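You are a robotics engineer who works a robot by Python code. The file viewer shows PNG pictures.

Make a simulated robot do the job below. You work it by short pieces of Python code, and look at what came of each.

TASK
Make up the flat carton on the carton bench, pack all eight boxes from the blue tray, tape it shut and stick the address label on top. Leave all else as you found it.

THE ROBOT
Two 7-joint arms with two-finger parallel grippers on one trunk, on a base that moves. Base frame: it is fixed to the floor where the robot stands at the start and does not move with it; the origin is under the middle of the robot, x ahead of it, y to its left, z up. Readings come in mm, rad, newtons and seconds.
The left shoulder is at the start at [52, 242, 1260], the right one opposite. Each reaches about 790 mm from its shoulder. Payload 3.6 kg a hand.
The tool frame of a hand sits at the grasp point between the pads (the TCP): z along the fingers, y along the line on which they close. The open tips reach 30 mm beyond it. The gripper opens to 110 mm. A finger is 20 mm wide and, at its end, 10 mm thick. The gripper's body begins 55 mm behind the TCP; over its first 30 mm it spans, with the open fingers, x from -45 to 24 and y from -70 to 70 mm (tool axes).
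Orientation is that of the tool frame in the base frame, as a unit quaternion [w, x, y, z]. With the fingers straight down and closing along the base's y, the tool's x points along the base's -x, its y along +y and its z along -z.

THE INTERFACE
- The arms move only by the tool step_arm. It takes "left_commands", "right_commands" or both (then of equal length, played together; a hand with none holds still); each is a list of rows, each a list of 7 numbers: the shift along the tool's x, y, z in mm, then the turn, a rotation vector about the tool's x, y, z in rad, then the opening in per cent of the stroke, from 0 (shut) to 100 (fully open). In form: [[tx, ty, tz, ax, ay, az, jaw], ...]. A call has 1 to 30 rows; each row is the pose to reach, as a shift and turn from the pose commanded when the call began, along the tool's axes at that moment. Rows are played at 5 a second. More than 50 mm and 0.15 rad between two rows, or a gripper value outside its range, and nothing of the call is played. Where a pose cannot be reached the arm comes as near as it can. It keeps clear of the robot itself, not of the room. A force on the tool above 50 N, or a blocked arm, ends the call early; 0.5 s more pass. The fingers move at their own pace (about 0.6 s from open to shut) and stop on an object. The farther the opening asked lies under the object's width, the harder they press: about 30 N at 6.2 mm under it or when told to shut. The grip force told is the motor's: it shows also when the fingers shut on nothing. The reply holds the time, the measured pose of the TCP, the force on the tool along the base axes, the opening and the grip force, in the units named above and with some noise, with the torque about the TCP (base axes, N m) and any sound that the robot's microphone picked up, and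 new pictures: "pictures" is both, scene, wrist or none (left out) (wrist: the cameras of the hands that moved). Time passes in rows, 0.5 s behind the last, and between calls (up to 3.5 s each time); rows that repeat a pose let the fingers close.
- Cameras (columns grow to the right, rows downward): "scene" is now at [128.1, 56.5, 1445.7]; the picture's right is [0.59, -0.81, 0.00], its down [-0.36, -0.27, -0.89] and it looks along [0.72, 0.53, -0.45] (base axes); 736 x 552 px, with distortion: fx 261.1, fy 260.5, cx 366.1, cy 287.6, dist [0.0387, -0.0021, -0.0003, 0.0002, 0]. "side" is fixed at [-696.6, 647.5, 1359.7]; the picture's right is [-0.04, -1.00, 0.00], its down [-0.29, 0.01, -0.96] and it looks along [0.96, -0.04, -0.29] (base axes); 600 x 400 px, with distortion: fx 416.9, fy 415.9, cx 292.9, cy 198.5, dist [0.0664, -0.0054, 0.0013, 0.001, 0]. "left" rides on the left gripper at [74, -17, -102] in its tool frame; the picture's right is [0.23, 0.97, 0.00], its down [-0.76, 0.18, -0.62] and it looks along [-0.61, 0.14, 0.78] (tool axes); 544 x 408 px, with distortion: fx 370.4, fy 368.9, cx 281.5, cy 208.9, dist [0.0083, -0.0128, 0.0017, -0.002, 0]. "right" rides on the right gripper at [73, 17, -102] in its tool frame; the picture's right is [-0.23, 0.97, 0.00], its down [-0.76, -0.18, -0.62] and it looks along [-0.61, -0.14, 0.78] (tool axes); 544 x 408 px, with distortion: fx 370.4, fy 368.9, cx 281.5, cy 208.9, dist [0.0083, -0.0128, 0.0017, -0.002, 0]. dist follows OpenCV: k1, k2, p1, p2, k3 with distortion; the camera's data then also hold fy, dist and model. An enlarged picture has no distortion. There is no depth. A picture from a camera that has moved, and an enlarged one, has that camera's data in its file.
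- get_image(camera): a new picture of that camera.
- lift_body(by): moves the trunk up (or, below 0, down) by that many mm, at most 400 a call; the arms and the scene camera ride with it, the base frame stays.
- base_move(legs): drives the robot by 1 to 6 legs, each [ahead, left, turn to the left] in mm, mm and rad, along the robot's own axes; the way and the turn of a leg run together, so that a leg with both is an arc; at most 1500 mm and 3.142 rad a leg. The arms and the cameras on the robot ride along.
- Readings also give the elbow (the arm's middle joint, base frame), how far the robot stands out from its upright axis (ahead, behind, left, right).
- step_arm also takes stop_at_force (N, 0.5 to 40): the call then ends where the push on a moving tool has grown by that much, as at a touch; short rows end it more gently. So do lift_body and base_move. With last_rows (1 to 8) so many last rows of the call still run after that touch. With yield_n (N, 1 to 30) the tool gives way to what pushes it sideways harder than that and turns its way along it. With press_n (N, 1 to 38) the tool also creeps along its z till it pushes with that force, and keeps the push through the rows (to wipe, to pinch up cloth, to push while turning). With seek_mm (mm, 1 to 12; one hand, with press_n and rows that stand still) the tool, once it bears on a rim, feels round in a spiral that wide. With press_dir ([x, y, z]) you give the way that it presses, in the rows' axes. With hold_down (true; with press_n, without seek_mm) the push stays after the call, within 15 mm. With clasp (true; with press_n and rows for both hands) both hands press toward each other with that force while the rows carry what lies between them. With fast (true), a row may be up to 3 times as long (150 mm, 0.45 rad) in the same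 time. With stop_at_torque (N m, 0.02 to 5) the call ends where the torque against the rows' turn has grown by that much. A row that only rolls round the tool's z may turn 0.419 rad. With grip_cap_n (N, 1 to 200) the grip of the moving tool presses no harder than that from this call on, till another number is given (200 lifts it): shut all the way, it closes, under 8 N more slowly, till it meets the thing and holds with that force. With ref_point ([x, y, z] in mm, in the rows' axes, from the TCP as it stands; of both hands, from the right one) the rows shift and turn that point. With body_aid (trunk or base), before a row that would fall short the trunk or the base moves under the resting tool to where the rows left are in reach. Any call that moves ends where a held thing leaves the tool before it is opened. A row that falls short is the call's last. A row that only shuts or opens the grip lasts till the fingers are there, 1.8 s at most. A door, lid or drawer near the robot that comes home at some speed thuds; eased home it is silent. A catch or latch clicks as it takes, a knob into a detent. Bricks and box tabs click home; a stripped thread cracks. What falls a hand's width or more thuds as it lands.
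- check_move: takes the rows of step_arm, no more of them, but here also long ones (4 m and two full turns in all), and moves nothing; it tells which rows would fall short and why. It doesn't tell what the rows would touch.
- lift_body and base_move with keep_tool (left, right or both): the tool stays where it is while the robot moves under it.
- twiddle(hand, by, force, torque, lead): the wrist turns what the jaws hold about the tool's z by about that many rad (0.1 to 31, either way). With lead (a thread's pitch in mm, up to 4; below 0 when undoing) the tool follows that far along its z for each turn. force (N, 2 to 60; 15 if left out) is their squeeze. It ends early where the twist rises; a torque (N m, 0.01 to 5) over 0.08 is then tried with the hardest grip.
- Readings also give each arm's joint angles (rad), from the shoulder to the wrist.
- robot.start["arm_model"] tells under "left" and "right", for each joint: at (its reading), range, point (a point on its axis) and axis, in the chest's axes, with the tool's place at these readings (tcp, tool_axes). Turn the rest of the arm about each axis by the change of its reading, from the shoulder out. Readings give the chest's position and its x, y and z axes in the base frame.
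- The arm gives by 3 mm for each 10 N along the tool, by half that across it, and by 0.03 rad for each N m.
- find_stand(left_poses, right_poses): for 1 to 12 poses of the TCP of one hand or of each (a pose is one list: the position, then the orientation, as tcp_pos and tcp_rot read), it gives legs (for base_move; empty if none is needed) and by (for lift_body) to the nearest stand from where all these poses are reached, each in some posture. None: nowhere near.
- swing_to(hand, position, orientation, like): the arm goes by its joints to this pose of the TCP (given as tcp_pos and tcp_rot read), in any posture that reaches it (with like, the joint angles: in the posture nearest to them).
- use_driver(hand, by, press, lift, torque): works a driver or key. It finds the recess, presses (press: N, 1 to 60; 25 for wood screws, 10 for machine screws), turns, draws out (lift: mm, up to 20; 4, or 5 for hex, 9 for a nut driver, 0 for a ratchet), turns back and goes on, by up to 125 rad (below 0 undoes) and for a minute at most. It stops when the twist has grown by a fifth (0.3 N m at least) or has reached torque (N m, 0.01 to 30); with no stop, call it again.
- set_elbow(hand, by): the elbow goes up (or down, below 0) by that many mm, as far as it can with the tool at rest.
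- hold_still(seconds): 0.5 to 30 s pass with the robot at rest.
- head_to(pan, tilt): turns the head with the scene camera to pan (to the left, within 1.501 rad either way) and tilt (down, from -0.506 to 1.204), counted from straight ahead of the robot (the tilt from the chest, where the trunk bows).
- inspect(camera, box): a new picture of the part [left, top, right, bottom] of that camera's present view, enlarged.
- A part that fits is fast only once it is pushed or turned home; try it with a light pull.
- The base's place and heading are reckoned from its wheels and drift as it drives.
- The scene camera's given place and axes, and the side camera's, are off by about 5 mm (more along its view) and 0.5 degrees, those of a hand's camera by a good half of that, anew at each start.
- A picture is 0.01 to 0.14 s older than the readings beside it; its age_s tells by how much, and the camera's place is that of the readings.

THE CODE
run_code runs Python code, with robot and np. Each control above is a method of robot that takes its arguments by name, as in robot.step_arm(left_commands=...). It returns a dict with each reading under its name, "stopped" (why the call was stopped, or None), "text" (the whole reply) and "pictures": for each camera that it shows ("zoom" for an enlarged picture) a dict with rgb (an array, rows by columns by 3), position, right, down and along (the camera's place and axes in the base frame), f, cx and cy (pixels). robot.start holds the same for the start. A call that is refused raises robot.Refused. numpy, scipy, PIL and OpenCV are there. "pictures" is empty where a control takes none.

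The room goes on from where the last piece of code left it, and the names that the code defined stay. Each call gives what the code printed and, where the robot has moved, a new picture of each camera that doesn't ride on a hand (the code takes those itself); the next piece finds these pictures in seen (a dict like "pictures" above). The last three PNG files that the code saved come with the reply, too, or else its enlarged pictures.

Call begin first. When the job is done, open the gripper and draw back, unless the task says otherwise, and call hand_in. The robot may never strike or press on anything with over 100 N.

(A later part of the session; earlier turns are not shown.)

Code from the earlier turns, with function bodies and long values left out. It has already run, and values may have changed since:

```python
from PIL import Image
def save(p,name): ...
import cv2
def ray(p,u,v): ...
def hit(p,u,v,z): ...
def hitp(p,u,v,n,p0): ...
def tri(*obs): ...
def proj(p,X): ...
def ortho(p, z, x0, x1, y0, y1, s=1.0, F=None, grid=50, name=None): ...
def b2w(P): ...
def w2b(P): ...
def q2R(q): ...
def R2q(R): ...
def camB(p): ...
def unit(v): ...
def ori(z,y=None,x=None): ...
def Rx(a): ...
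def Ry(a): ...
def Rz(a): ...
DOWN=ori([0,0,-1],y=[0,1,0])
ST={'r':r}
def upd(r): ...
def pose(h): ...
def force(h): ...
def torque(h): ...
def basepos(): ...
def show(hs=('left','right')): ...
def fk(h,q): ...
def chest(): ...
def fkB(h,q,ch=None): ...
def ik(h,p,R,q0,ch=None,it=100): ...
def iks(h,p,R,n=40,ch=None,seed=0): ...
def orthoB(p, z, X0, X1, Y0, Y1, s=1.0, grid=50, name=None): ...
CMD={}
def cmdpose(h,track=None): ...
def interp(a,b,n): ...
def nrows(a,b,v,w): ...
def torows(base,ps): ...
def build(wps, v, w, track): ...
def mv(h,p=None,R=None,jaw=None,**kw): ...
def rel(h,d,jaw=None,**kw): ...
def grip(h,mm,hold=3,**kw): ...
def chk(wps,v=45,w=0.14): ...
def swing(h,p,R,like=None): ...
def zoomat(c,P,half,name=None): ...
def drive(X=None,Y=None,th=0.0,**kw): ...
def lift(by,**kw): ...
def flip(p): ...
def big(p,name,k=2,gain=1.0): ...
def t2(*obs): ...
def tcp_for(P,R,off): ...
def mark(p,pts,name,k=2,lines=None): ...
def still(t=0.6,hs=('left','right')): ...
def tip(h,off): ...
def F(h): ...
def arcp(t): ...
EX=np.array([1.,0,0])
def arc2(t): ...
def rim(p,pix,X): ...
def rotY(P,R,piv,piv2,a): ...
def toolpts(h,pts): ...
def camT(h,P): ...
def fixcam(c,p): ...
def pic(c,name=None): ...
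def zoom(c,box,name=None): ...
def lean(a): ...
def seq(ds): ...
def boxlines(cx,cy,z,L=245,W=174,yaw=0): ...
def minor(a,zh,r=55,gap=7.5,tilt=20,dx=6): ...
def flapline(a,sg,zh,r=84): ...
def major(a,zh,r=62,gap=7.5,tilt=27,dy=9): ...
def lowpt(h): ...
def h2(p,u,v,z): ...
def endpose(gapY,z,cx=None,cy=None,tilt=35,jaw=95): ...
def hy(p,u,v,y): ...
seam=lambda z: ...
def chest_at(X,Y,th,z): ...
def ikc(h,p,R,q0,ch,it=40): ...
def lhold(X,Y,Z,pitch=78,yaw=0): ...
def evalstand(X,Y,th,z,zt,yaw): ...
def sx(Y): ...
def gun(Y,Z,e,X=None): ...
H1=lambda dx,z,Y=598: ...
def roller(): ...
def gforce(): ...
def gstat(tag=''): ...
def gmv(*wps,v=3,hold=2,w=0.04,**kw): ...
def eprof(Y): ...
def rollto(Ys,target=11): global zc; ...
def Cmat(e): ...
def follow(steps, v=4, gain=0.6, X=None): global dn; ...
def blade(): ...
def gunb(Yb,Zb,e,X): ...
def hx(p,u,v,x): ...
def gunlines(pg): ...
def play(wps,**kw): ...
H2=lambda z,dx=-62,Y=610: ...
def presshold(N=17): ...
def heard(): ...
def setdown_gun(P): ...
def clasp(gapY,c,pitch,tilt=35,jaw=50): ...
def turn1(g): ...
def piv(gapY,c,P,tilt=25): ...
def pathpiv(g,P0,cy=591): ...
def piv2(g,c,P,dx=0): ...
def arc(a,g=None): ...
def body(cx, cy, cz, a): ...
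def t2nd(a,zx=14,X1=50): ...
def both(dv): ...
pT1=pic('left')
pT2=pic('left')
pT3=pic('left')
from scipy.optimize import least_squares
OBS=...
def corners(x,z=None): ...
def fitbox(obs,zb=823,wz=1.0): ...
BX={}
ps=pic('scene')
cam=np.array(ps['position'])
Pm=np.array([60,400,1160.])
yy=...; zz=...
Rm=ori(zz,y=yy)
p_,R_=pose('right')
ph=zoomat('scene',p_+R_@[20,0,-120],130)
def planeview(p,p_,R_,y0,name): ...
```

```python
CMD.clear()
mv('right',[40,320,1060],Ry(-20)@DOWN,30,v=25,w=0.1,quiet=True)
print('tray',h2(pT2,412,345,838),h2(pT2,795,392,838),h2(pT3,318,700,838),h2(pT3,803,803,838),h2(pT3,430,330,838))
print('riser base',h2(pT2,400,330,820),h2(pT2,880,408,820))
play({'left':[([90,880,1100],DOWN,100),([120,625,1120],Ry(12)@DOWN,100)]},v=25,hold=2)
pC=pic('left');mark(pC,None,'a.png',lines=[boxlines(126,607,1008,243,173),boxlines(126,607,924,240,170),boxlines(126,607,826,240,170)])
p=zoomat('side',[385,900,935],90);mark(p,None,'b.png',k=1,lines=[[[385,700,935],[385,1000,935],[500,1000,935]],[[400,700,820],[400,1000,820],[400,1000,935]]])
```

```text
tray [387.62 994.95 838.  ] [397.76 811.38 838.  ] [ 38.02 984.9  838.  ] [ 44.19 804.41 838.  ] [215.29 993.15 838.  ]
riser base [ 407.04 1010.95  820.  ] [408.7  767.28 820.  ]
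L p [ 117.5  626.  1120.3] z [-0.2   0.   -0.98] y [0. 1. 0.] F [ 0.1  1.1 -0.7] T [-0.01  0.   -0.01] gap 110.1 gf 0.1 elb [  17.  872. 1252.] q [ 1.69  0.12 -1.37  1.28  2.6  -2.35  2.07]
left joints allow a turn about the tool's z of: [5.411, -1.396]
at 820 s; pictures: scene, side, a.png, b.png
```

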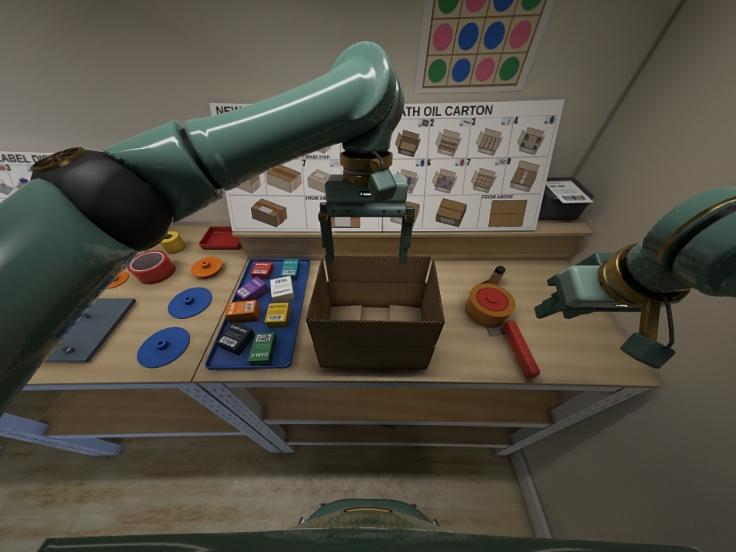

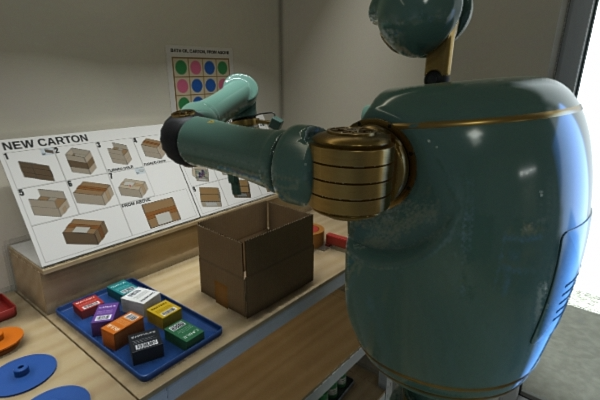

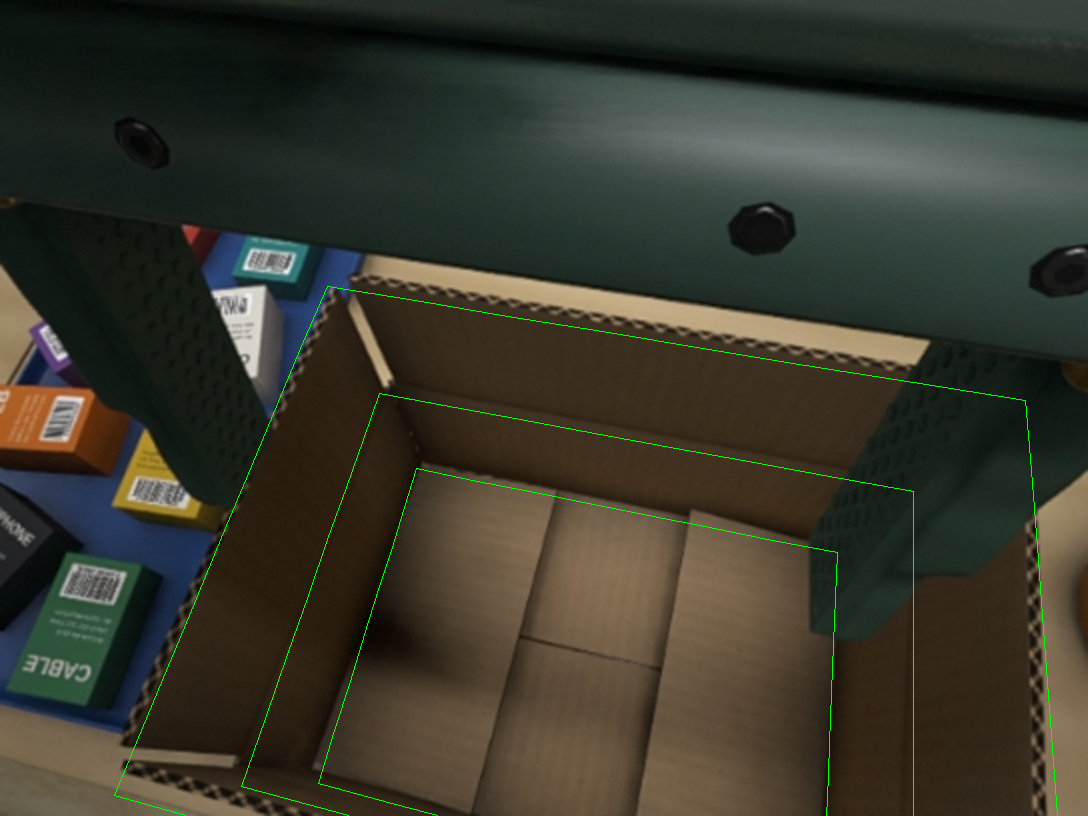

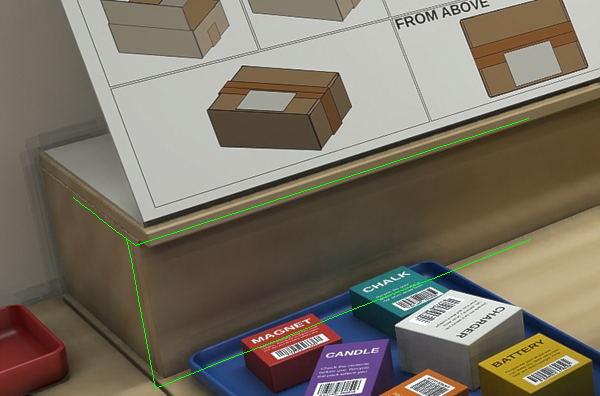

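```python
for nm,uv in dict(farL=(352,279),farR=(905,368),leftF=(333,290),leftN=(124,742),nearL=(126,768),near2=(280,812),rightF=(1032,520),rightN=(1040,810)).items(): print(nm,h2(pC,*uv,1008).round(1))
for nm,uv in dict(bFL=(422,462),bNL=(314,767),lminF=(557,490),lminN=(471,812),rminF=(691,511),rminN=(636,812),seam1=(521,636),seam2=(660,668),right=(835,660)).items(): print(nm,h2(pC,*uv,826).round(1))
print(chest()[0])
for cz in(1245,1200,1160):
  ch=chest_at(-354,620,0,cz);print(cz)
  for nm,P,R in [('chalk',[337,861,860],Ry(-4)@DOWN),('chalk up',[330,861,930],Ry(-4)@DOWN),('cable',[70,871,860],DOWN),('over',[155,570,1080],Ry(-4)@DOWN),('in',[155,565,865],Ry(-4)@DOWN),('overF',[100,570,1080],Rz(180)@DOWN),('inF',[100,565,865],Rz(180)@DOWN),('inF2',[100,650,865],Rz(180)@DOWN)]:
    s=iks('left',P,R,n=12,ch=ch);print('  ',nm,(round(s[0][0],2),s[0][1].round(1)) if s else None)
```

```text
farL [ 217.2  720.  1008. ]
farR [ 217.5  522.8 1008. ]
leftF [ 211.1  725.4 1008. ]
leftN [  52.3  731.9 1008. ]
nearL [  46.3  728.3 1008. ]
near2 [  46.2  682.  1008. ]
rightF [ 171.   486.3 1008. ]
rightN [  91.2  489.4 1008. ]
bFL [215.7 724.7 826. ]
bNL [ 47.2 731.4 826. ]
lminF [215.  642.8 826. ]
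lminN [ 46.  650.1 826. ]
rminF [218.2 566.5 826. ]
rminN [ 63.9 573.4 826. ]
seam1 [131.  644.8 826. ]
seam2 [131.  571.5 826. ]
right [154.1 485.8 826. ]
[-315.17  619.61 1242.6 ]
1245
   chalk None
   chalk up None
   cable (0.29, array([ 1. ,  0.9, -1.3,  1.8, -2.5,  1.7, -2.7]))
   over (0.39, array([ 1.7, -0. , -1.5,  1.2, -2.3,  2. , -2.6]))
   in (0.29, array([ 1.3, -0.1, -1.7,  0.9, -2.3,  1.5, -2.5]))
   overF (0.42, array([ 1.6,  0. , -1.4,  1.4, -2.4,  2.2,  0.6]))
   inF (0.17, array([ 0.8, -0.2, -0.8,  1.2,  1.1, -2.2, -1.5]))
   inF2 (0.31, array([ 0.6, -0.1, -0.6,  1.4,  1.2, -2.5, -1.5]))
1200
   chalk None
   chalk up None
   cable (0.31, array([ 1.1,  0.9, -1.3,  2. , -2.5,  1.8, -2.7]))
   over (0.4, array([ 1.9,  0. , -1.6,  1.2, -2.1,  2. , -2.5]))
   in (0.35, array([ 1.5, -0. , -1.7,  1.1, -2.3,  1.6, -2.4]))
   overF (0.44, array([ 1.7,  0. , -1.4,  1.4, -2.4,  2.2,  0.6]))
   inF (0.16, array([ 1.2,  0. , -1.4,  1.3, -2.7,  2. ,  0.7]))
   inF2 (0.08, array([ 1.2,  0.3, -1.3,  1.6, -2.8,  2. ,  0.6]))
1160
   chalk None
   chalk up (0.57, array([ 1.4,  0.2, -0.6,  0.6,  1.3, -2.1,  0.9]))
   cable (0.32, array([ 1.2,  1. , -1.3,  2.1, -2.5,  1.9, -2.7]))
   over (0.41, array([ 2.1,  0. , -1.7,  1.3, -1.9,  1.9, -2.5]))
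   in (0.39, array([ 1.6, -0. , -1.7,  1.3, -2.2,  1.7, -2.3]))
   overF (0.43, array([ 1.9,  0. , -1.3,  1.5, -2.3,  2.3,  0.6]))
   inF (0.21, array([ 1.4,  0. , -1.4,  1.5, -2.7,  2. ,  0.7]))
   inF2 (0.12, array([ 1.3,  0.3, -1.3,  1.7, -2.7,  2.1,  0.6]))
at 820 s; pictures: none, as the robot has not moved
```

```python
CXc,CYc=131.7,608.2
def cyat(X): return CYc-(X-CXc)*0.04
def Rt(psi,tilt=0): return Rz(psi)@Ry(-tilt)@DOWN
PSI=[0.0]
def yawpath(p0,p1,psi1,t0,t1,jaw):
    psi0=PSI[0];n=max(1,int(np.ceil(abs(psi1-psi0)/45)));PSI[0]=psi1
    return [(np.array(p0,float)+(np.array(p1,float)-p0)*k/n,Rt(psi0+(psi1-psi0)*k/n,t0+(t1-t0)*k/n),jaw) for k in range(1,n+1)]
def boxinfo(n):
    cx,cy,yaw,L,W,zt,zb=BX[n]
    if n=='bulb': L,W,yaw=W,L,yaw-90
    return np.array([cx,cy]),yaw,L,W,zt
PK={}
def plan(n,flip=False,off=14,tilt=0,depth=17):
    c,yaw,L,W,zt=boxinfo(n);psi=yaw-(180 if flip else 0);R_=Rt(psi,tilt)
    ztip=max(828.5,zt-depth)
    g=np.r_[c,0]+Rz(psi)@[-off,0,0]
    t=np.radians(tilt);p=g-Rz(psi)@[22*np.sin(t),0,0];p[2]=ztip+30*np.cos(t)+10*np.sin(t)
    PK.clear();PK.update(n=n,p=p,R=R_,psi=psi,tilt=tilt,W=W,L=L,H=zt-823,dz=p[2]-823,dx=off+22*np.sin(t),jaw=(W+14)/1.1)
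    return PK
def hover(zt=1075):
    p0=cmdpose('left',None)[0];p=PK['p']
    w=yawpath(p0,[min(p[0],200),p[1],zt],PK['psi'],0,PK['tilt'],PK['jaw'])
    play({'left':w+[(p+[0,0,48],PK['R'],PK['jaw'])]},v=32,w=0.14,hold=2)
    pp=pic('left');c=corners(BX[PK['n']]);mark(pp,None,'a.png',lines=[list(c)+[c[0]]]);return pp
mv('left',[110,640,1090],DOWN,60,v=20,quiet=True)
plan('cable');hover();
```

```text
L p [ 68.4 866.5 909.1] z [-0. -0. -1.] y [-0.05  1.   -0.  ] F [ 0.9  0.2 -0.2] T [-0.01  0.01 -0.01] gap 58.9 gf 0.1 elb [-123. 1084. 1108.] q [ 0.98  0.88 -1.16  1.92  1.75 -1.92  1.62]
left joints allow a turn about the tool's z of: [4.712, -1.396]
at 824 s; pictures: scene, side, a.png
```

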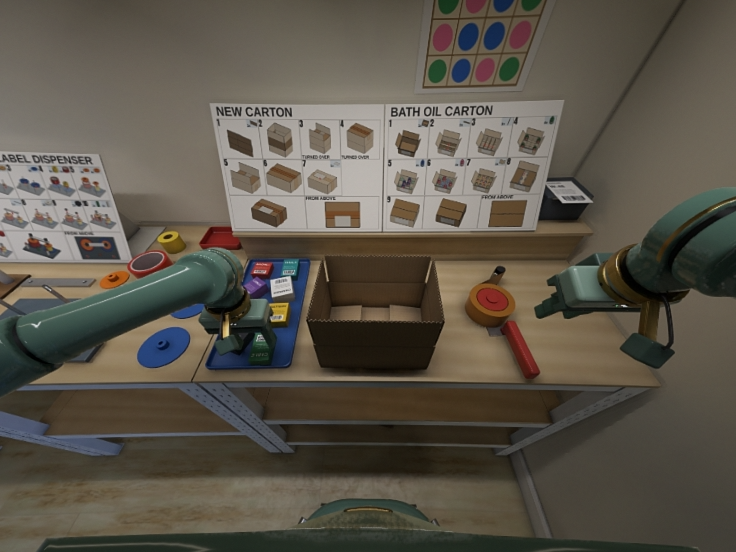

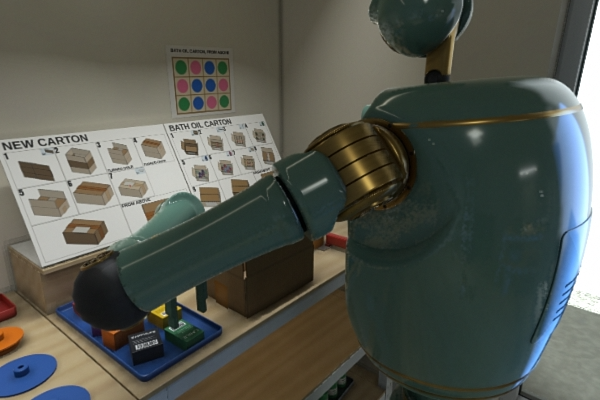

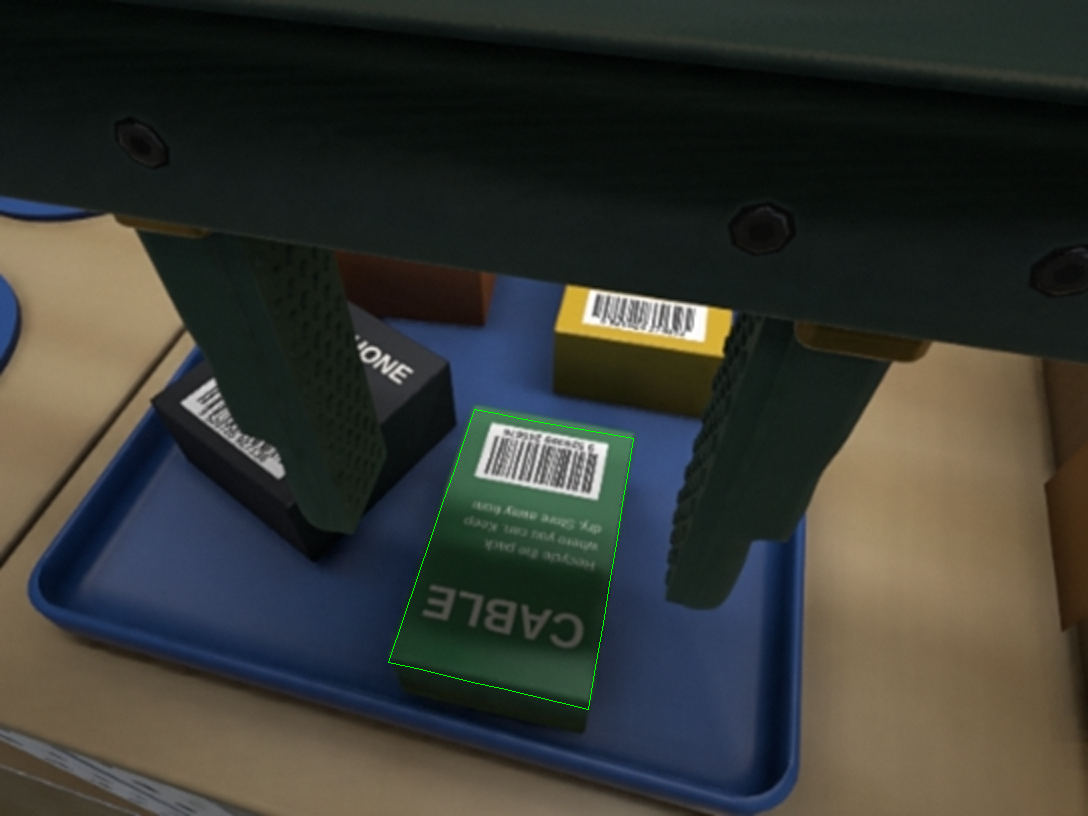

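```python
def grab():
    p,R_=PK['p'],PK['R']
    mv('left',p+[0,0,30],R_,PK['jaw'],v=10,hold=2,quiet=True)
    r=mv('left',p,R_,PK['jaw'],v=6,hold=2,quiet=True,stop_at_force=5)
    print('at',(pose('left')[0]-p).round(1),r['stopped'],F('left').round(1))
    if r['stopped']: return False
    grip('left',0,hold=7,grip_cap_n=14,quiet=True)
    g=ST['r']['left_finger_gap'];print('gap',g,'W',round(PK['W'],1),F('left').round(1))
    pp=pose('left')[0];PK['dz']=pp[2]-823;PK['gap']=g;PK['dx']+=float((PK['p']-pp)@(Rz(PK['psi'])@EX))
    mv('left',p+[0,0,50],R_,0,v=10,hold=1,quiet=True)
    return abs(g-PK['W'])<5
def target(row,Yb,Xoff=44):
    # row +1 far, -1 near; Yb = box centre relative to the carton's centre line
    Xb=CXc+row*Xoff;psi=-2 if row>0 else -182
    c=np.array([Xb,cyat(Xb)+Yb,0]);p=c-Rz(psi)@[PK['dx'],0,0];p[2]=826+PK['dz']
    PK.update(q=p,psiq=psi,Rq=Rt(psi,PK['tilt']),cq=c)
    t=np.radians(PK['tilt']);d=(p[0]-CXc)*row
    print('TCP',p.round(1),'margins: camera',round(84+d-(98*np.cos(t)+111*np.sin(t)),1),'back',round(84-d-(45*np.cos(t)-58*np.sin(t)),1),'box',round(84-Xoff-PK['L']/2,1),'side',round(119-70-abs(p[1]-cyat(p[0])),1))
def carry():
    p=PK['p'];q=PK['q'];t=PK['tilt'];zt=1008+PK['dz']+22
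    up=np.array([min(p[0],170),max(p[1],860),zt])
    w=[(up,PK['R'],0)]+yawpath(up,[q[0],q[1],zt],PK['psiq'],t,t,0)
    play({'left':w},v=30,w=0.13,hold=1,quiet=True)
    mv('left',[q[0],q[1],zt],PK['Rq'],0,v=10,hold=2)
    pp=pic('left');mark(pp,None,'a.png',lines=[boxlines(CXc,CYc,1008,241,171,-2),boxlines(CXc,CYc,826,238,168,-2)]);return pp
if grab():
    target(-1,43);carry()
```

```text
at [1.4 0.9 0.3] None [ 0.6 -0.8 -0.2]
gap 43.9 W 44.0 [ 0.1 -0.1  0.8]
TCP [100.3 652.5 864. ] margins: camera 17.4 back 7.6 box 4.3 side 5.9
L p [  99.4  652.5 1067.6] z [ 0.    0.01 -1.  ] y [-0.03 -1.   -0.01] F [-0.8  0.9 -0.6] T [-0.02 -0.01  0.  ] gap 43.9 gf 14.6 elb [   6.  913. 1171.] q [ 1.42  0.24 -1.2   1.66  2.28 -2.44 -0.91]
left joints allow a turn about the tool's z of: [2.269, -4.887]
at 839 s; pictures: scene, side, a.png
```

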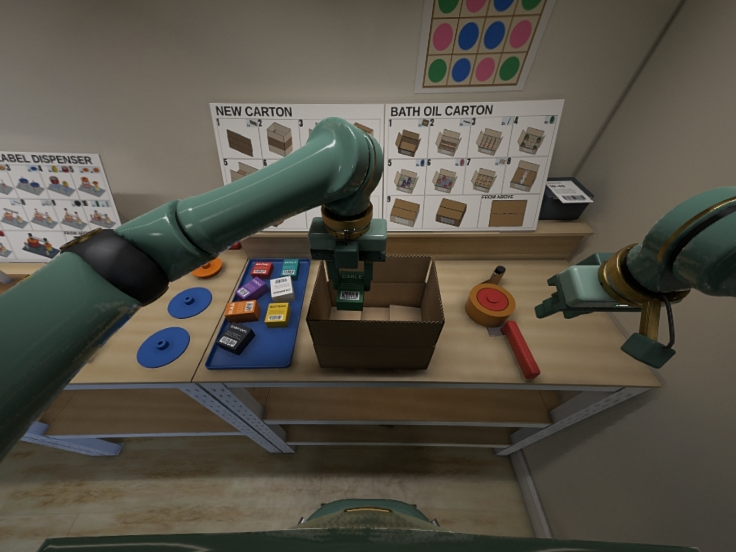

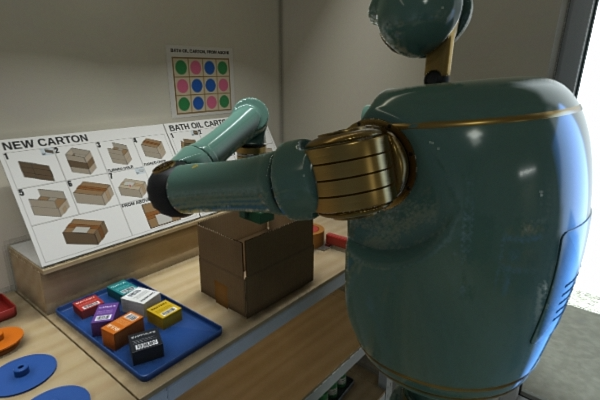

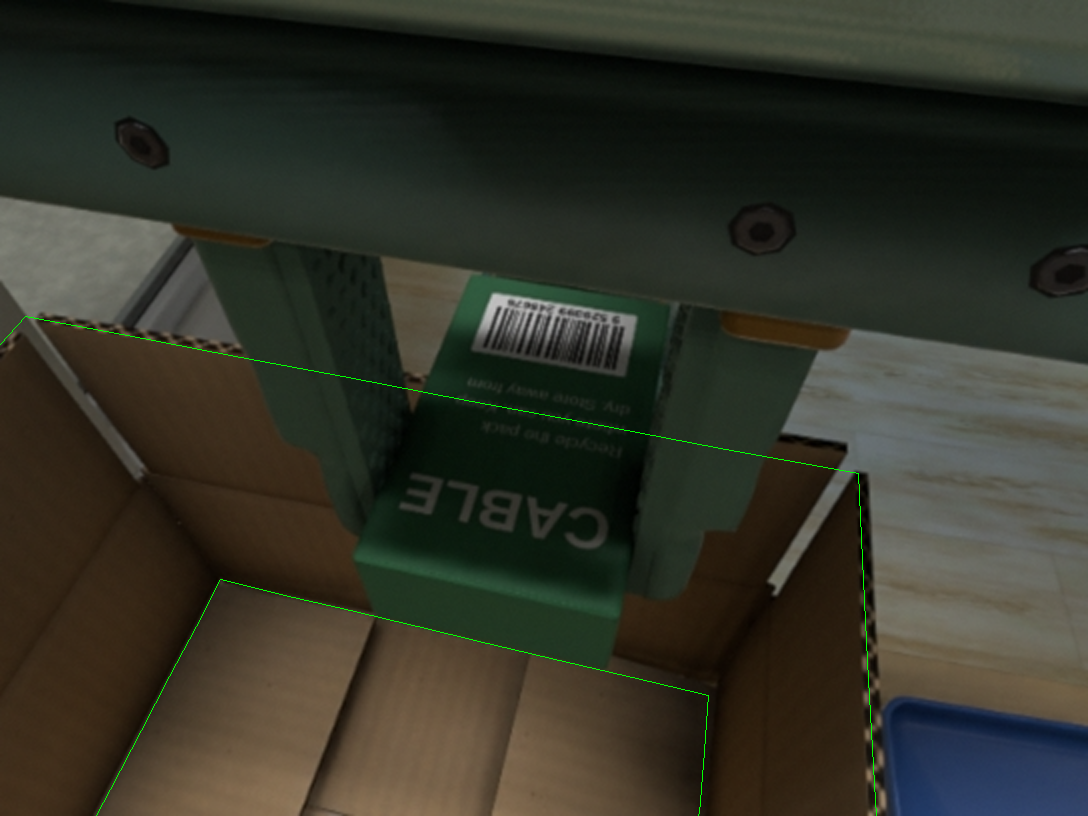

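```python
def put(extra=8,inset=3):
    q,Rq=PK['q'],PK['Rq'];row=1 if PK['psiq']>-90 else -1
    ins=np.array([-row*inset*(PK['tilt']==0),0,0])
    r=mv('left',np.r_[(q+ins)[:2],q[2]+175],Rq,0,v=10,hold=1,quiet=True)
    r=mv('left',q+ins+[0,0,22],Rq,0,v=10,hold=2,quiet=True,stop_at_force=3)
    print('down',(pose('left')[0]-q).round(1),r['stopped'],F('left').round(1))
    if r['stopped']: return False
    mv('left',q+[0,0,12],Rq,0,v=4,hold=3,quiet=True);f0=F('left')[2]
    for dz in(8,5,3,1.5,0,-1.5,-3,-4.5):
        mv('left',q+[0,0,dz],Rq,0,v=3,hold=3,quiet=True,track=True);f=F('left')
        print('  ',round(pose('left')[0][2]-q[2],1),f.round(1),end='')
        if f[2]>2.0: break
    print()
    grip('left',PK['gap']+extra,hold=4,track=True,quiet=True)
    return True
def rise(z):
    p=pose('left')[0];mv('left',[p[0],p[1],z],PK['Rq'],None,v=10,hold=2,quiet=True)
if put():
    rise(905);pp=pic('left');big(pp,'a.png',gain=1.6)
```

```text
down [ 1.8 -1.5 21.5] None [ 0.3  0.3 -1.8]
   7.8 [-0.1  0.3  0.6]   5.3 [-0.1 -0.5 -0.9]   4.4 [ 0.4  0.3 -0.3]   3.5 [ 0.8 -0.2  0.2]   1.3 [ 0.1 -0.3 -1.4]   1.4 [-0.3  1.2 -0.4]   -0.4 [-0.  -0.6  1.3]   -0.6 [-0.3  0.5  2.4]
at 858 s; pictures: scene, side, a.png
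```

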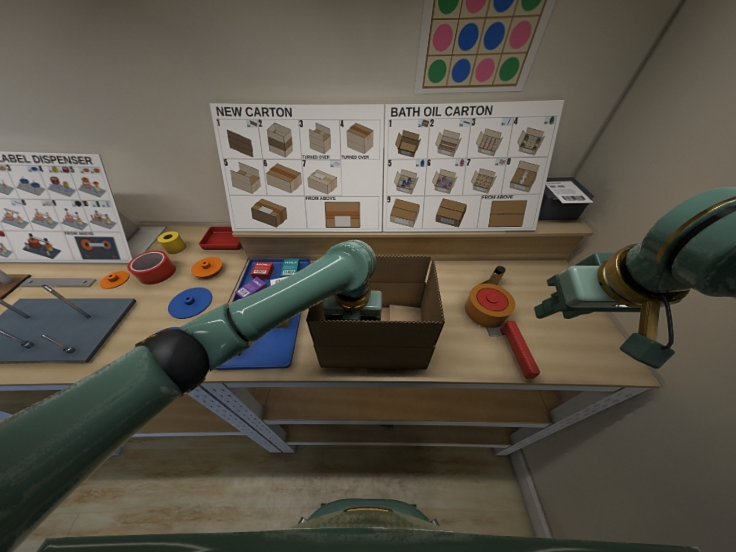

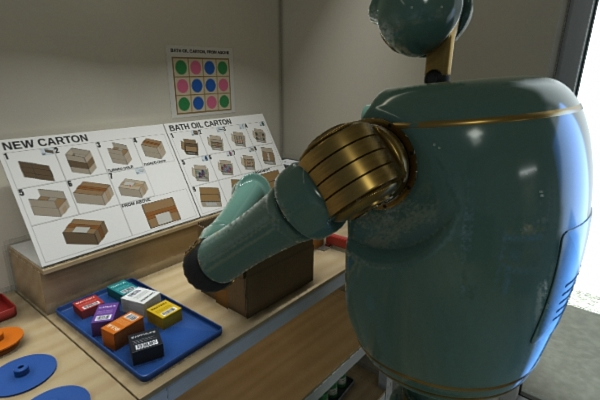

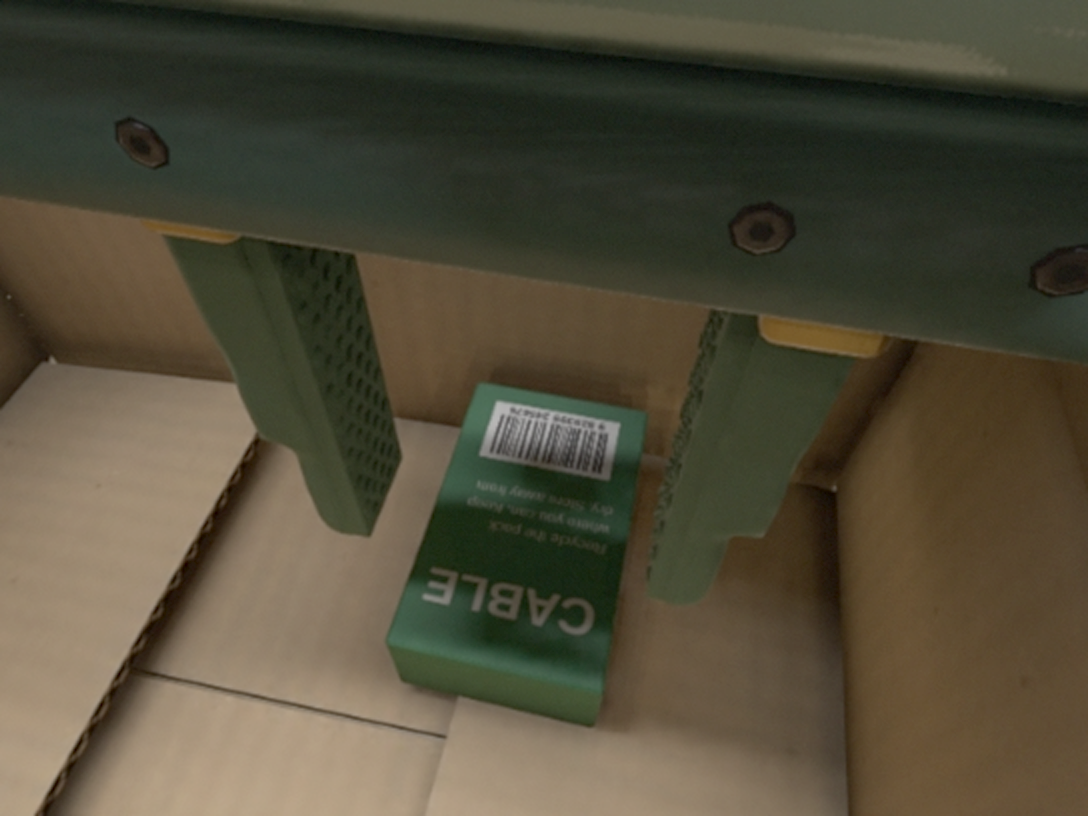

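```python
def shove(row,side,W,Y0,ztip=834,gapw=3,zc=900):
    psi=-2 if row>0 else -182;R_=Rt(psi,6);X=CXc+row*37
    g=2*(119-gapw-W-10-41);ys=abs(Y0)-W/2-7-(g/2+10)
    P=lambda y,z:np.array([X,cyat(X)+side*y,z])
    zt=ztip+31
    mv('left',P(ys,zc),R_,g/1.1,v=10,hold=3,quiet=True)
    r=mv('left',P(ys,zt),R_,v=6,hold=2,quiet=True,stop_at_force=3)
    if r['stopped']: print('stopped',r['stopped'],pose('left')[0]);return False
    r=mv('left',P(41,zt),R_,v=5,hold=2,quiet=True,stop_at_force=3);print('pushed',(pose('left')[0]-P(41,zt)).round(1),r['stopped'],F('left').round(1))
    play({'left':[(P(36,zt),R_,None),(P(30,zt+45),R_,None)]},v=8,hold=1,quiet=True)
    PK['Rq']=R_;PK['tilt']=6
    pp=pic('left');big(pp,'a.png',gain=1.6);return True
def leave():
    p,R_=pose('left');mv('left',[p[0],p[1],1070],PK['Rq'],None,v=14,hold=1,quiet=True)
shove(-1,1,44,43)
```

```text
STOPPED: stopped in row 6 (left hand): the force on the tool changed by as much as was asked; the commanded pose now lies on the row's line, as far along as the tool got
L p [ 97.5 611.6 870.6] z [-0.09 -0.01 -1.  ] y [-0.04 -1.    0.01] F [ 0.2  0.5 -0.8] T [ 0.02 -0.04 -0.03] gap 41.7 gf 0.1 elb [ -52.  846. 1046.] q [ 0.95  0.03 -1.1   1.28  1.59 -2.16 -1.4 ]
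left joints allow a turn about the tool's z of: [1.571, -4.363] | the left forearm leant on something, up to 31 N | stopped in row 6 (left hand): the force on the tool changed by as much as was asked; the commanded pose now lies on the row's line, as far along as the tool got
pushed [  2.8 -39.1   5.6] stopped in row 6 (left hand): the force on the tool changed by as much as was asked; the commanded pose now lies on the row's line, as far along as the tool got [ 0.2  0.5 -0.8]
at 866 s; pictures: scene, side, a.png
```

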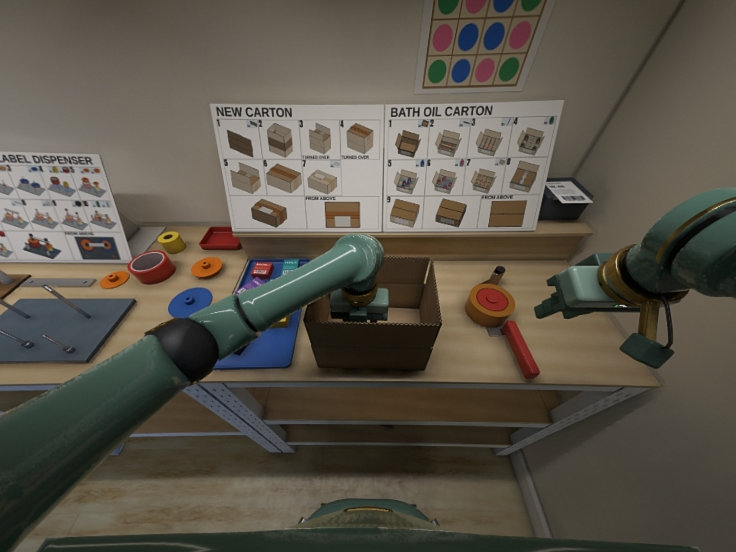

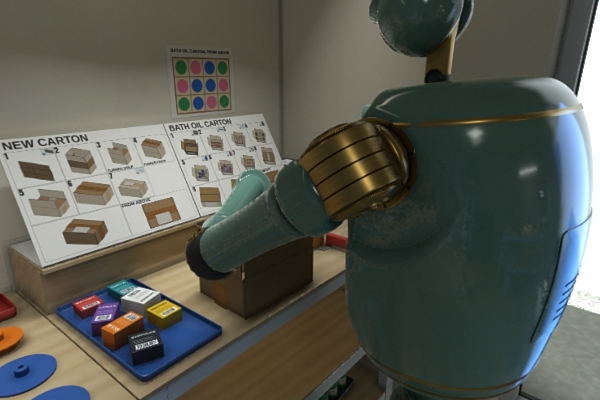

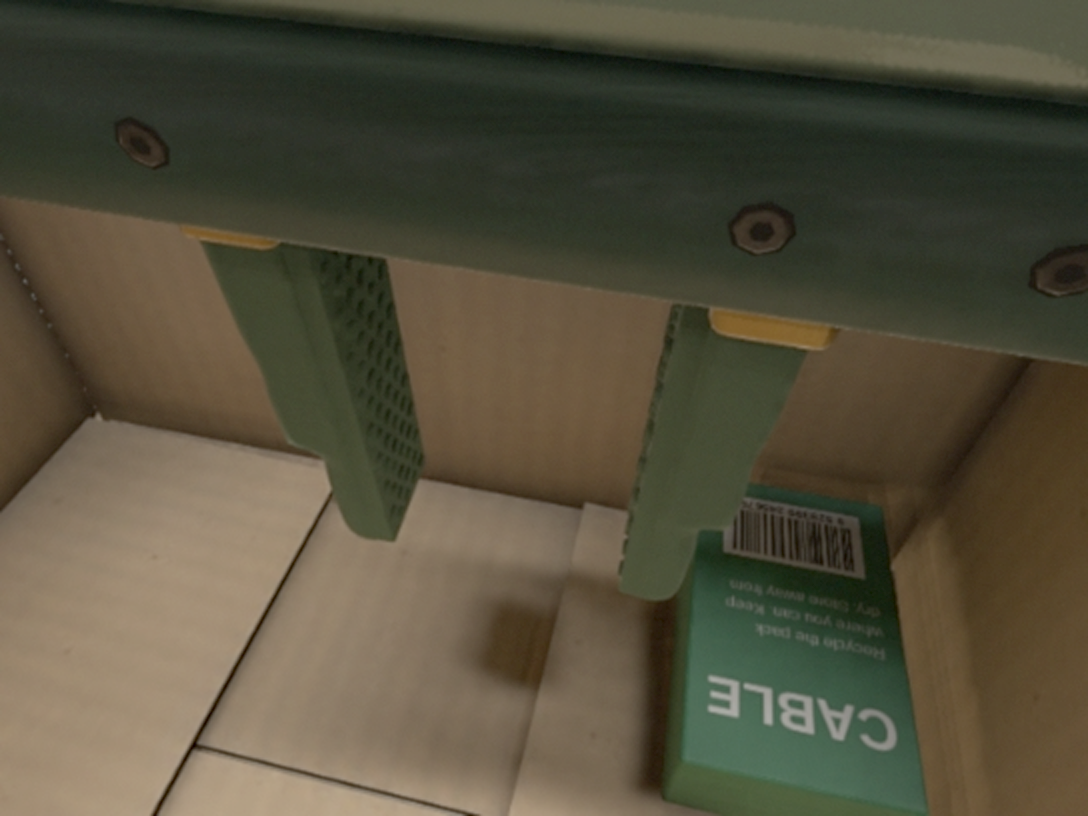

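```python
show(('left',))
q_=ST['r']['left_joint_pos'] if 'left_joint_pos' in ST['r'] else None
print([k for k in ST['r'].keys()])
p,R_=pose('left');mv('left',[p[0],p[1],1075],PK['Rq'],None,v=12,hold=1)
p=zoomat('scene',[130,608,920],100);mark(p,None,'a.png',k=1,lines=[boxlines(CXc,CYc,1008,241,171,0)])
p=zoomat('side',[130,608,920],100,'b.png')
```

```text
L p [ 94.3 640.5 906.5] z [-0.11  0.01 -0.99] y [-0.03 -1.   -0.  ] F [0.4 0.2 0.1] T [ 0.04 -0.    0.  ] gap 41.7 gf 0.0 elb [ -44.  880. 1059.] q [ 1.02  0.14 -1.12  1.44  1.8  -2.29 -1.25]
left joints allow a turn about the tool's z of: [1.92, -4.363] | the left forearm leant on something, up to 21 N
['stopped', 'text', 'time_s', 'left_tcp_pos', 'left_tcp_rot', 'left_ft_force', 'left_torque', 'left_finger_gap', 'left_gripper_force', 'left_joint angles', 'left_elbow', 'right_tcp_pos', 'right_tcp_rot', 'right_ft_force', 'right_torque', 'right_finger_gap', 'right_gripper_force', 'right_joint angles', 'right_elbow', "left joints allow a turn about the tool's z of", 'the left forearm leant on something, up to 21 N', 'trunk travel left (down, up)', 'robot x, y, heading', 'stands out', 'chest position', 'chest axes', 'head pan, tilt', 'pictures']
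L p [  93.8  639.3 1075.3] z [-0.1   0.01 -0.99] y [-0.04 -1.   -0.  ] F [0.2 0.5 0.2] T [-0.01 -0.01  0.01] gap 41.7 gf 0.1 elb [   7.  899. 1190.] q [ 1.46  0.19 -1.23  1.55  2.4  -2.44 -0.93]
left joints allow a turn about the tool's z of: [2.269, -4.887]
at 870 s; pictures: scene, side, a.png, b.png
```

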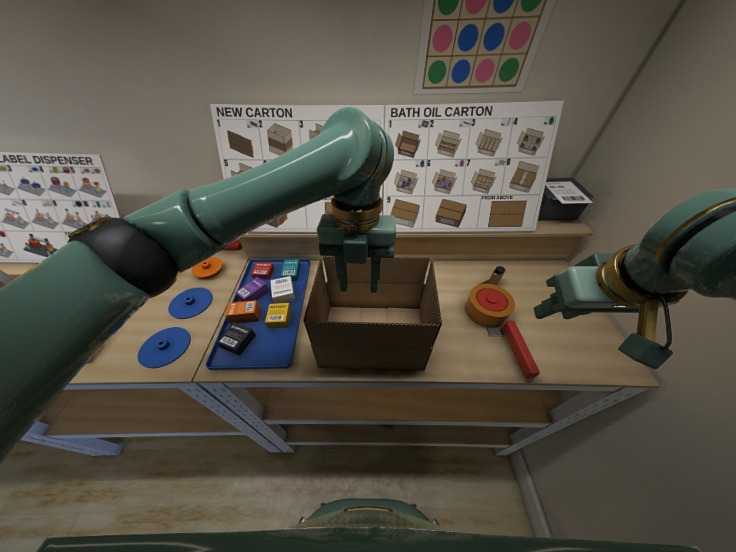

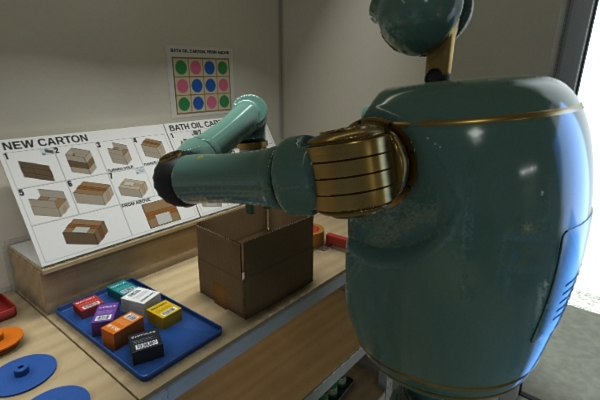

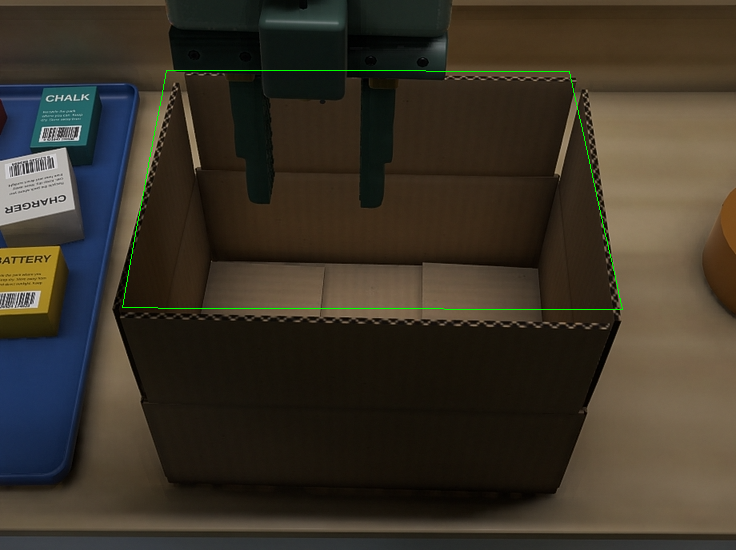

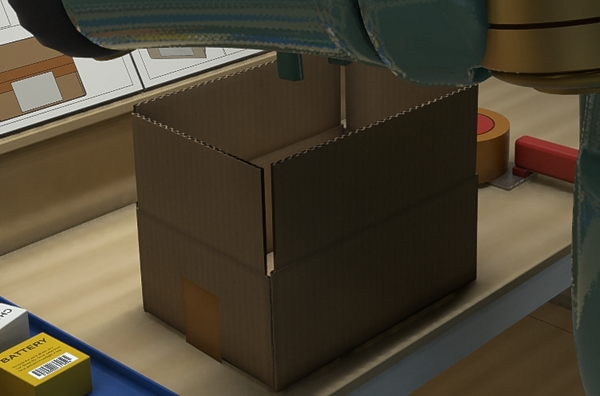

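```python
def rimpts(cx=None,cy=None):
    b=np.array(boxlines(CXc if cx is None else cx,CYc if cy is None else cy,1008,241,171,0),float)
    return np.concatenate([np.linspace(a,c,40) for a,c in zip(b[:-1],b[1:])])
def armclear(q,ch=None,h='left'):
    p,R_,pts,axs=fkB(h,q,ch);RP=rimpts();out=[]
    for a,b in((pts[3],pts[4]),(pts[4],pts[5])):
        S=np.linspace(a,b,30);out.append(np.linalg.norm(S[:,None]-RP[None],axis=2).min())
    return np.round(out,0),pts,axs,p
for q in ([0.95,0.03,-1.1,1.28,1.59,-2.16,-1.4],[1.02,0.14,-1.12,1.44,1.8,-2.29,-1.25]):
    c,pts,axs,p=armclear(np.array(q));print(c,p.round());print(np.c_[pts.round(),axs.round(2)])
```

```text
[65. 34.] [ 97. 612. 869.]
[[-297.    794.   1242.      0.     -1.     -0.  ]
 [-298.    862.   1242.      0.66    0.      0.75]
 [-228.    866.   1180.     -0.75   -0.03    0.66]
 [ -54.    847.   1045.     -0.58   -0.46   -0.68]
 [  12.    778.   1035.     -0.53    0.84   -0.12]
 [ 115.    613.   1058.     -0.79    0.18    0.58]
 [ 110.    613.   1004.      0.1     0.      1.  ]]
[99. 69.] [ 94. 642. 909.]
[[-297.    794.   1242.      0.     -1.     -0.  ]
 [-298.    862.   1242.      0.61    0.      0.79]
 [-224.    876.   1186.     -0.79   -0.14    0.6 ]
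 [ -42.    881.   1062.     -0.5    -0.43   -0.75]
 [  23.    809.   1061.     -0.47    0.86   -0.19]
 [ 114.    640.   1098.     -0.75    0.3     0.59]
 [ 109.    641.   1044.      0.11   -0.01    0.99]]
at 870 s; pictures: none, as the robot has not moved
```

```python
def QL(h='left'): return np.array(ST['r'][h+'_joint angles'],float)
for bx,by,cz in((-354,620,1243),(-345,580,1243),(-345,580,1300),(-345,580,1340)):
  ch=chest_at(bx,by,0,cz);print(bx,by,cz)
  for nm,P,R_ in [('nearR',[95,574,865],Rt(-182,6)),('nearL',[100,660,865],Rt(-182,0)),('farR',[163,572,865],Rt(-2,0)),('farR20',[180,572,865],Rt(-2,20)),('chalk20',[345,861,860],Rt(3,20))]:
    s=[a for a in iks('left',P,R_,n=40,ch=ch) if a[1][4]>0 and a[1][5]<0]
    print('  ',nm,sorted([(int(a[2][3][2]),int(min(armclear(a[1],ch)[0])),round(a[0],2)) for a in s])[::max(1,len(s)//5)])
```

```text
-354 620 1243
   nearR [(1015, 25, 0.04), (1018, 24, 0.14), (1039, 30, 0.28)]
   nearL [(977, 21, 0.25), (980, 20, 0.32), (1008, 24, 0.52)]
   farR [(1060, 35, 0.05), (1060, 35, 0.06), (1093, 59, 0.23), (1097, 63, 0.24), (1122, 72, 0.26), (1181, 72, 0.19)]
   farR20 [(1013, 18, 0.03), (1013, 18, 0.03), (1014, 17, 0.1), (1015, 17, 0.12), (1033, 22, 0.26), (1039, 24, 0.28), (1135, 72, 0.36), (1175, 77, 0.31), (1232, 77, 0.08)]
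   chalk20 []
-345 580 1243
   nearR [(993, 19, 0.1), (995, 18, 0.2), (1020, 21, 0.39)]
   nearL [(965, 18, 0.24), (997, 21, 0.5)]
   farR [(1027, 21, 0.03), (1028, 19, 0.14), (1028, 19, 0.15), (1063, 39, 0.36), (1079, 52, 0.4), (1087, 57, 0.41), (1202, 72, 0.33)]
   farR20 [(992, 11, 0.19), (993, 11, 0.21), (993, 14, 0.03), (993, 14, 0.03), (1013, 14, 0.37), (1028, 19, 0.43), (1132, 73, 0.51), (1201, 77, 0.4), (1254, 78, 0.03)]
   chalk20 []
-345 580 1300
   nearR [(1053, 37, 0.18), (1059, 39, 0.26), (1063, 40, 0.29)]
   nearL [(1025, 33, 0.41), (1029, 34, 0.45), (1031, 34, 0.47)]
   farR [(1096, 53, 0.1), (1097, 53, 0.12), (1110, 63, 0.24), (1139, 72, 0.31), (1142, 72, 0.32), (1162, 72, 0.32), (1207, 72, 0.24), (1219, 72, 0.18)]
   farR20 [(1052, 30, 0.12), (1053, 30, 0.17), (1054, 31, 0.03), (1054, 31, 0.03), (1057, 31, 0.25), (1091, 46, 0.4), (1182, 77, 0.41), (1246, 77, 0.07)]
   chalk20 []
-345 580 1340
   nearR [(1102, 52, 0.19), (1106, 53, 0.22)]
   nearL [(1067, 44, 0.39), (1069, 44, 0.42), (1073, 45, 0.03), (1076, 46, 0.48)]
   farR [(1182, 72, 0.03), (1183, 72, 0.07), (1188, 72, 0.1), (1188, 72, 0.1), (1190, 72, 0.1), (1195, 72, 0.07), (1196, 72, 0.06)]
   farR20 [(1102, 44, 0.13), (1102, 44, 0.15), (1103, 44, 0.06), (1104, 44, 0.03), (1136, 59, 0.34), (1199, 76, 0.32), (1237, 77, 0.12)]
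   chalk20 []
at 870 s; pictures: none, as the robot has not moved
```

```python
upd(robot.set_elbow(hand='left',by=60));CMD.clear();show(('left',))
mv('left',[135,625,1110],Rt(-180,-18),100,v=15,hold=2)
pD=pic('left');big(pD,'a.png',gain=1.4)
```

```text
L p [  93.6  639.1 1074.8] z [-0.11  0.01 -0.99] y [-0.04 -1.   -0.  ] F [ 0.1  0.1 -0.3] T [-0.01 -0.01  0.01] gap 41.7 gf 0.1 elb [  13.  908. 1246.] q [ 1.69  0.24 -1.52  1.55  2.37 -2.04 -1.18]
L p [ 135.9  626.4 1111.7] z [ 0.31 -0.   -0.95] y [ 0. -1.  0.] F [ 0.3  1.3 -0.5] T [-0.01  0.01  0.01] gap 109.8 gf 0.0 elb [   9.  908. 1265.] q [ 1.75  0.23 -1.5   1.68  1.98 -1.96 -1.07]
left joints allow a turn about the tool's z of: [2.094, -4.887]
at 872 s; pictures: scene, side, a.png
```

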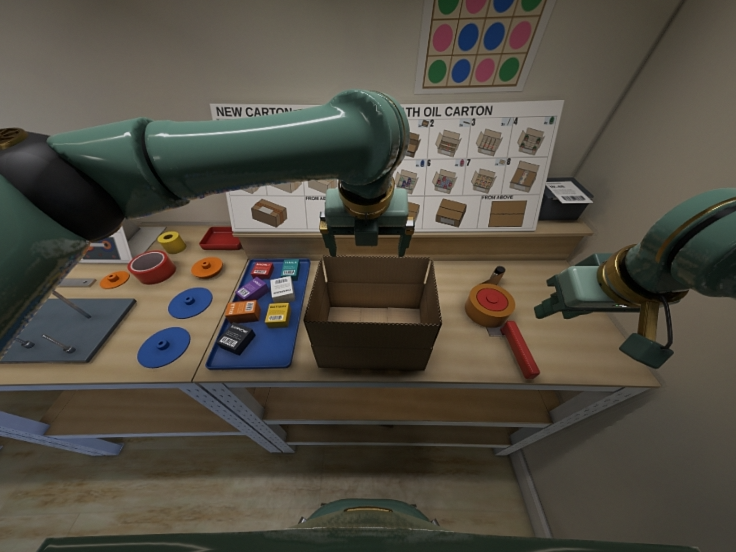

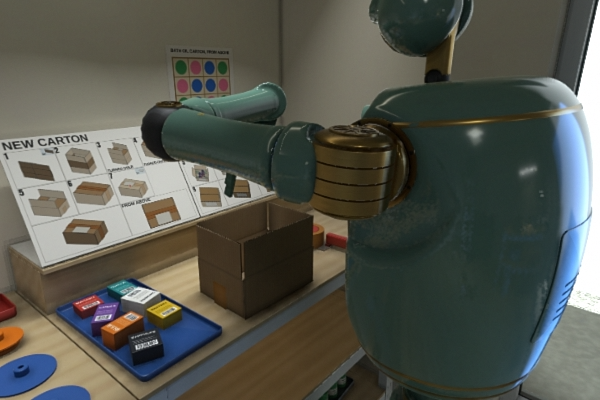

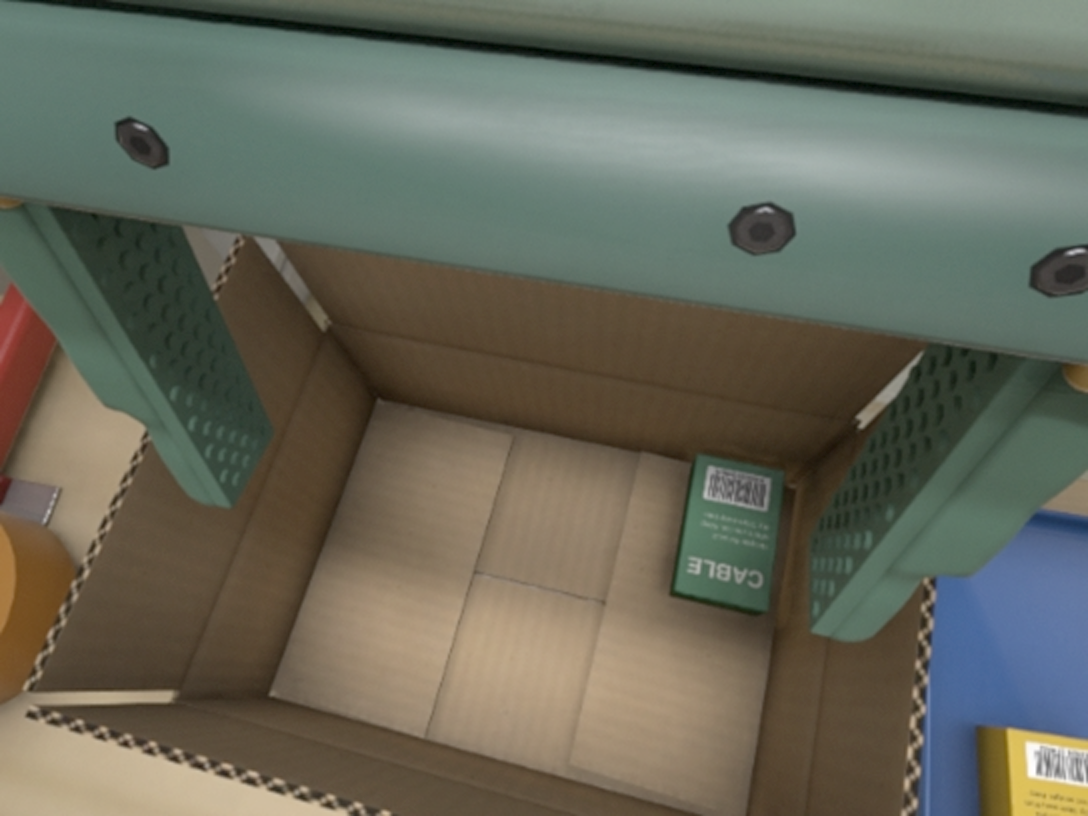

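```python
for nm,uv in dict(NR=(378,398),FR=(271,695),NL=(793,486),Lfar=(748,812),farmid=(570,775)).items(): print(nm,h2(pD,*uv,826).round(1))
for nm,uv in dict(NR=(328,328),FR=(178,697),NL=(858,427)).items(): print('crease',nm,h2(pD,*uv,924).round(1))
for nm,uv in dict(rN=(243,238),rF=(28,688),farR=(28,712),far2=(385,814),lN=(930,585),lF=(908,812)).items(): print('top',nm,h2(pD,*uv,1008).round(1))
for uv in((696,454),(784,472),(768,610),(672,592)): print('cable',h2(pD,*uv,851).round(1))
```

```text
NR [ 41.8 497.7 826. ]
FR [211.1 489.5 826. ]
NL [ 47.6 736.4 826. ]
Lfar [209.2 730.9 826. ]
farmid [212.6 646.7 826. ]
crease NR [ 43.5 500.1 924. ]
crease FR [209.6 490.8 924. ]
crease NL [ 46.5 737.2 924. ]
top rN [  49.5  498.2 1008. ]
top rF [ 205.9  488.2 1008. ]
top farR [ 211.9  491.1 1008. ]
top far2 [ 212.6  599.6 1008. ]
top lN [ 123.2  733.3 1008. ]
top lF [ 181.5  730.  1008. ]
cable [ 47.8 681.  851. ]
cable [ 48.6 725.6 851. ]
cable [118.6 724.9 851. ]
cable [119.8 679.3 851. ]
at 872 s; pictures: none, as the robot has not moved
```

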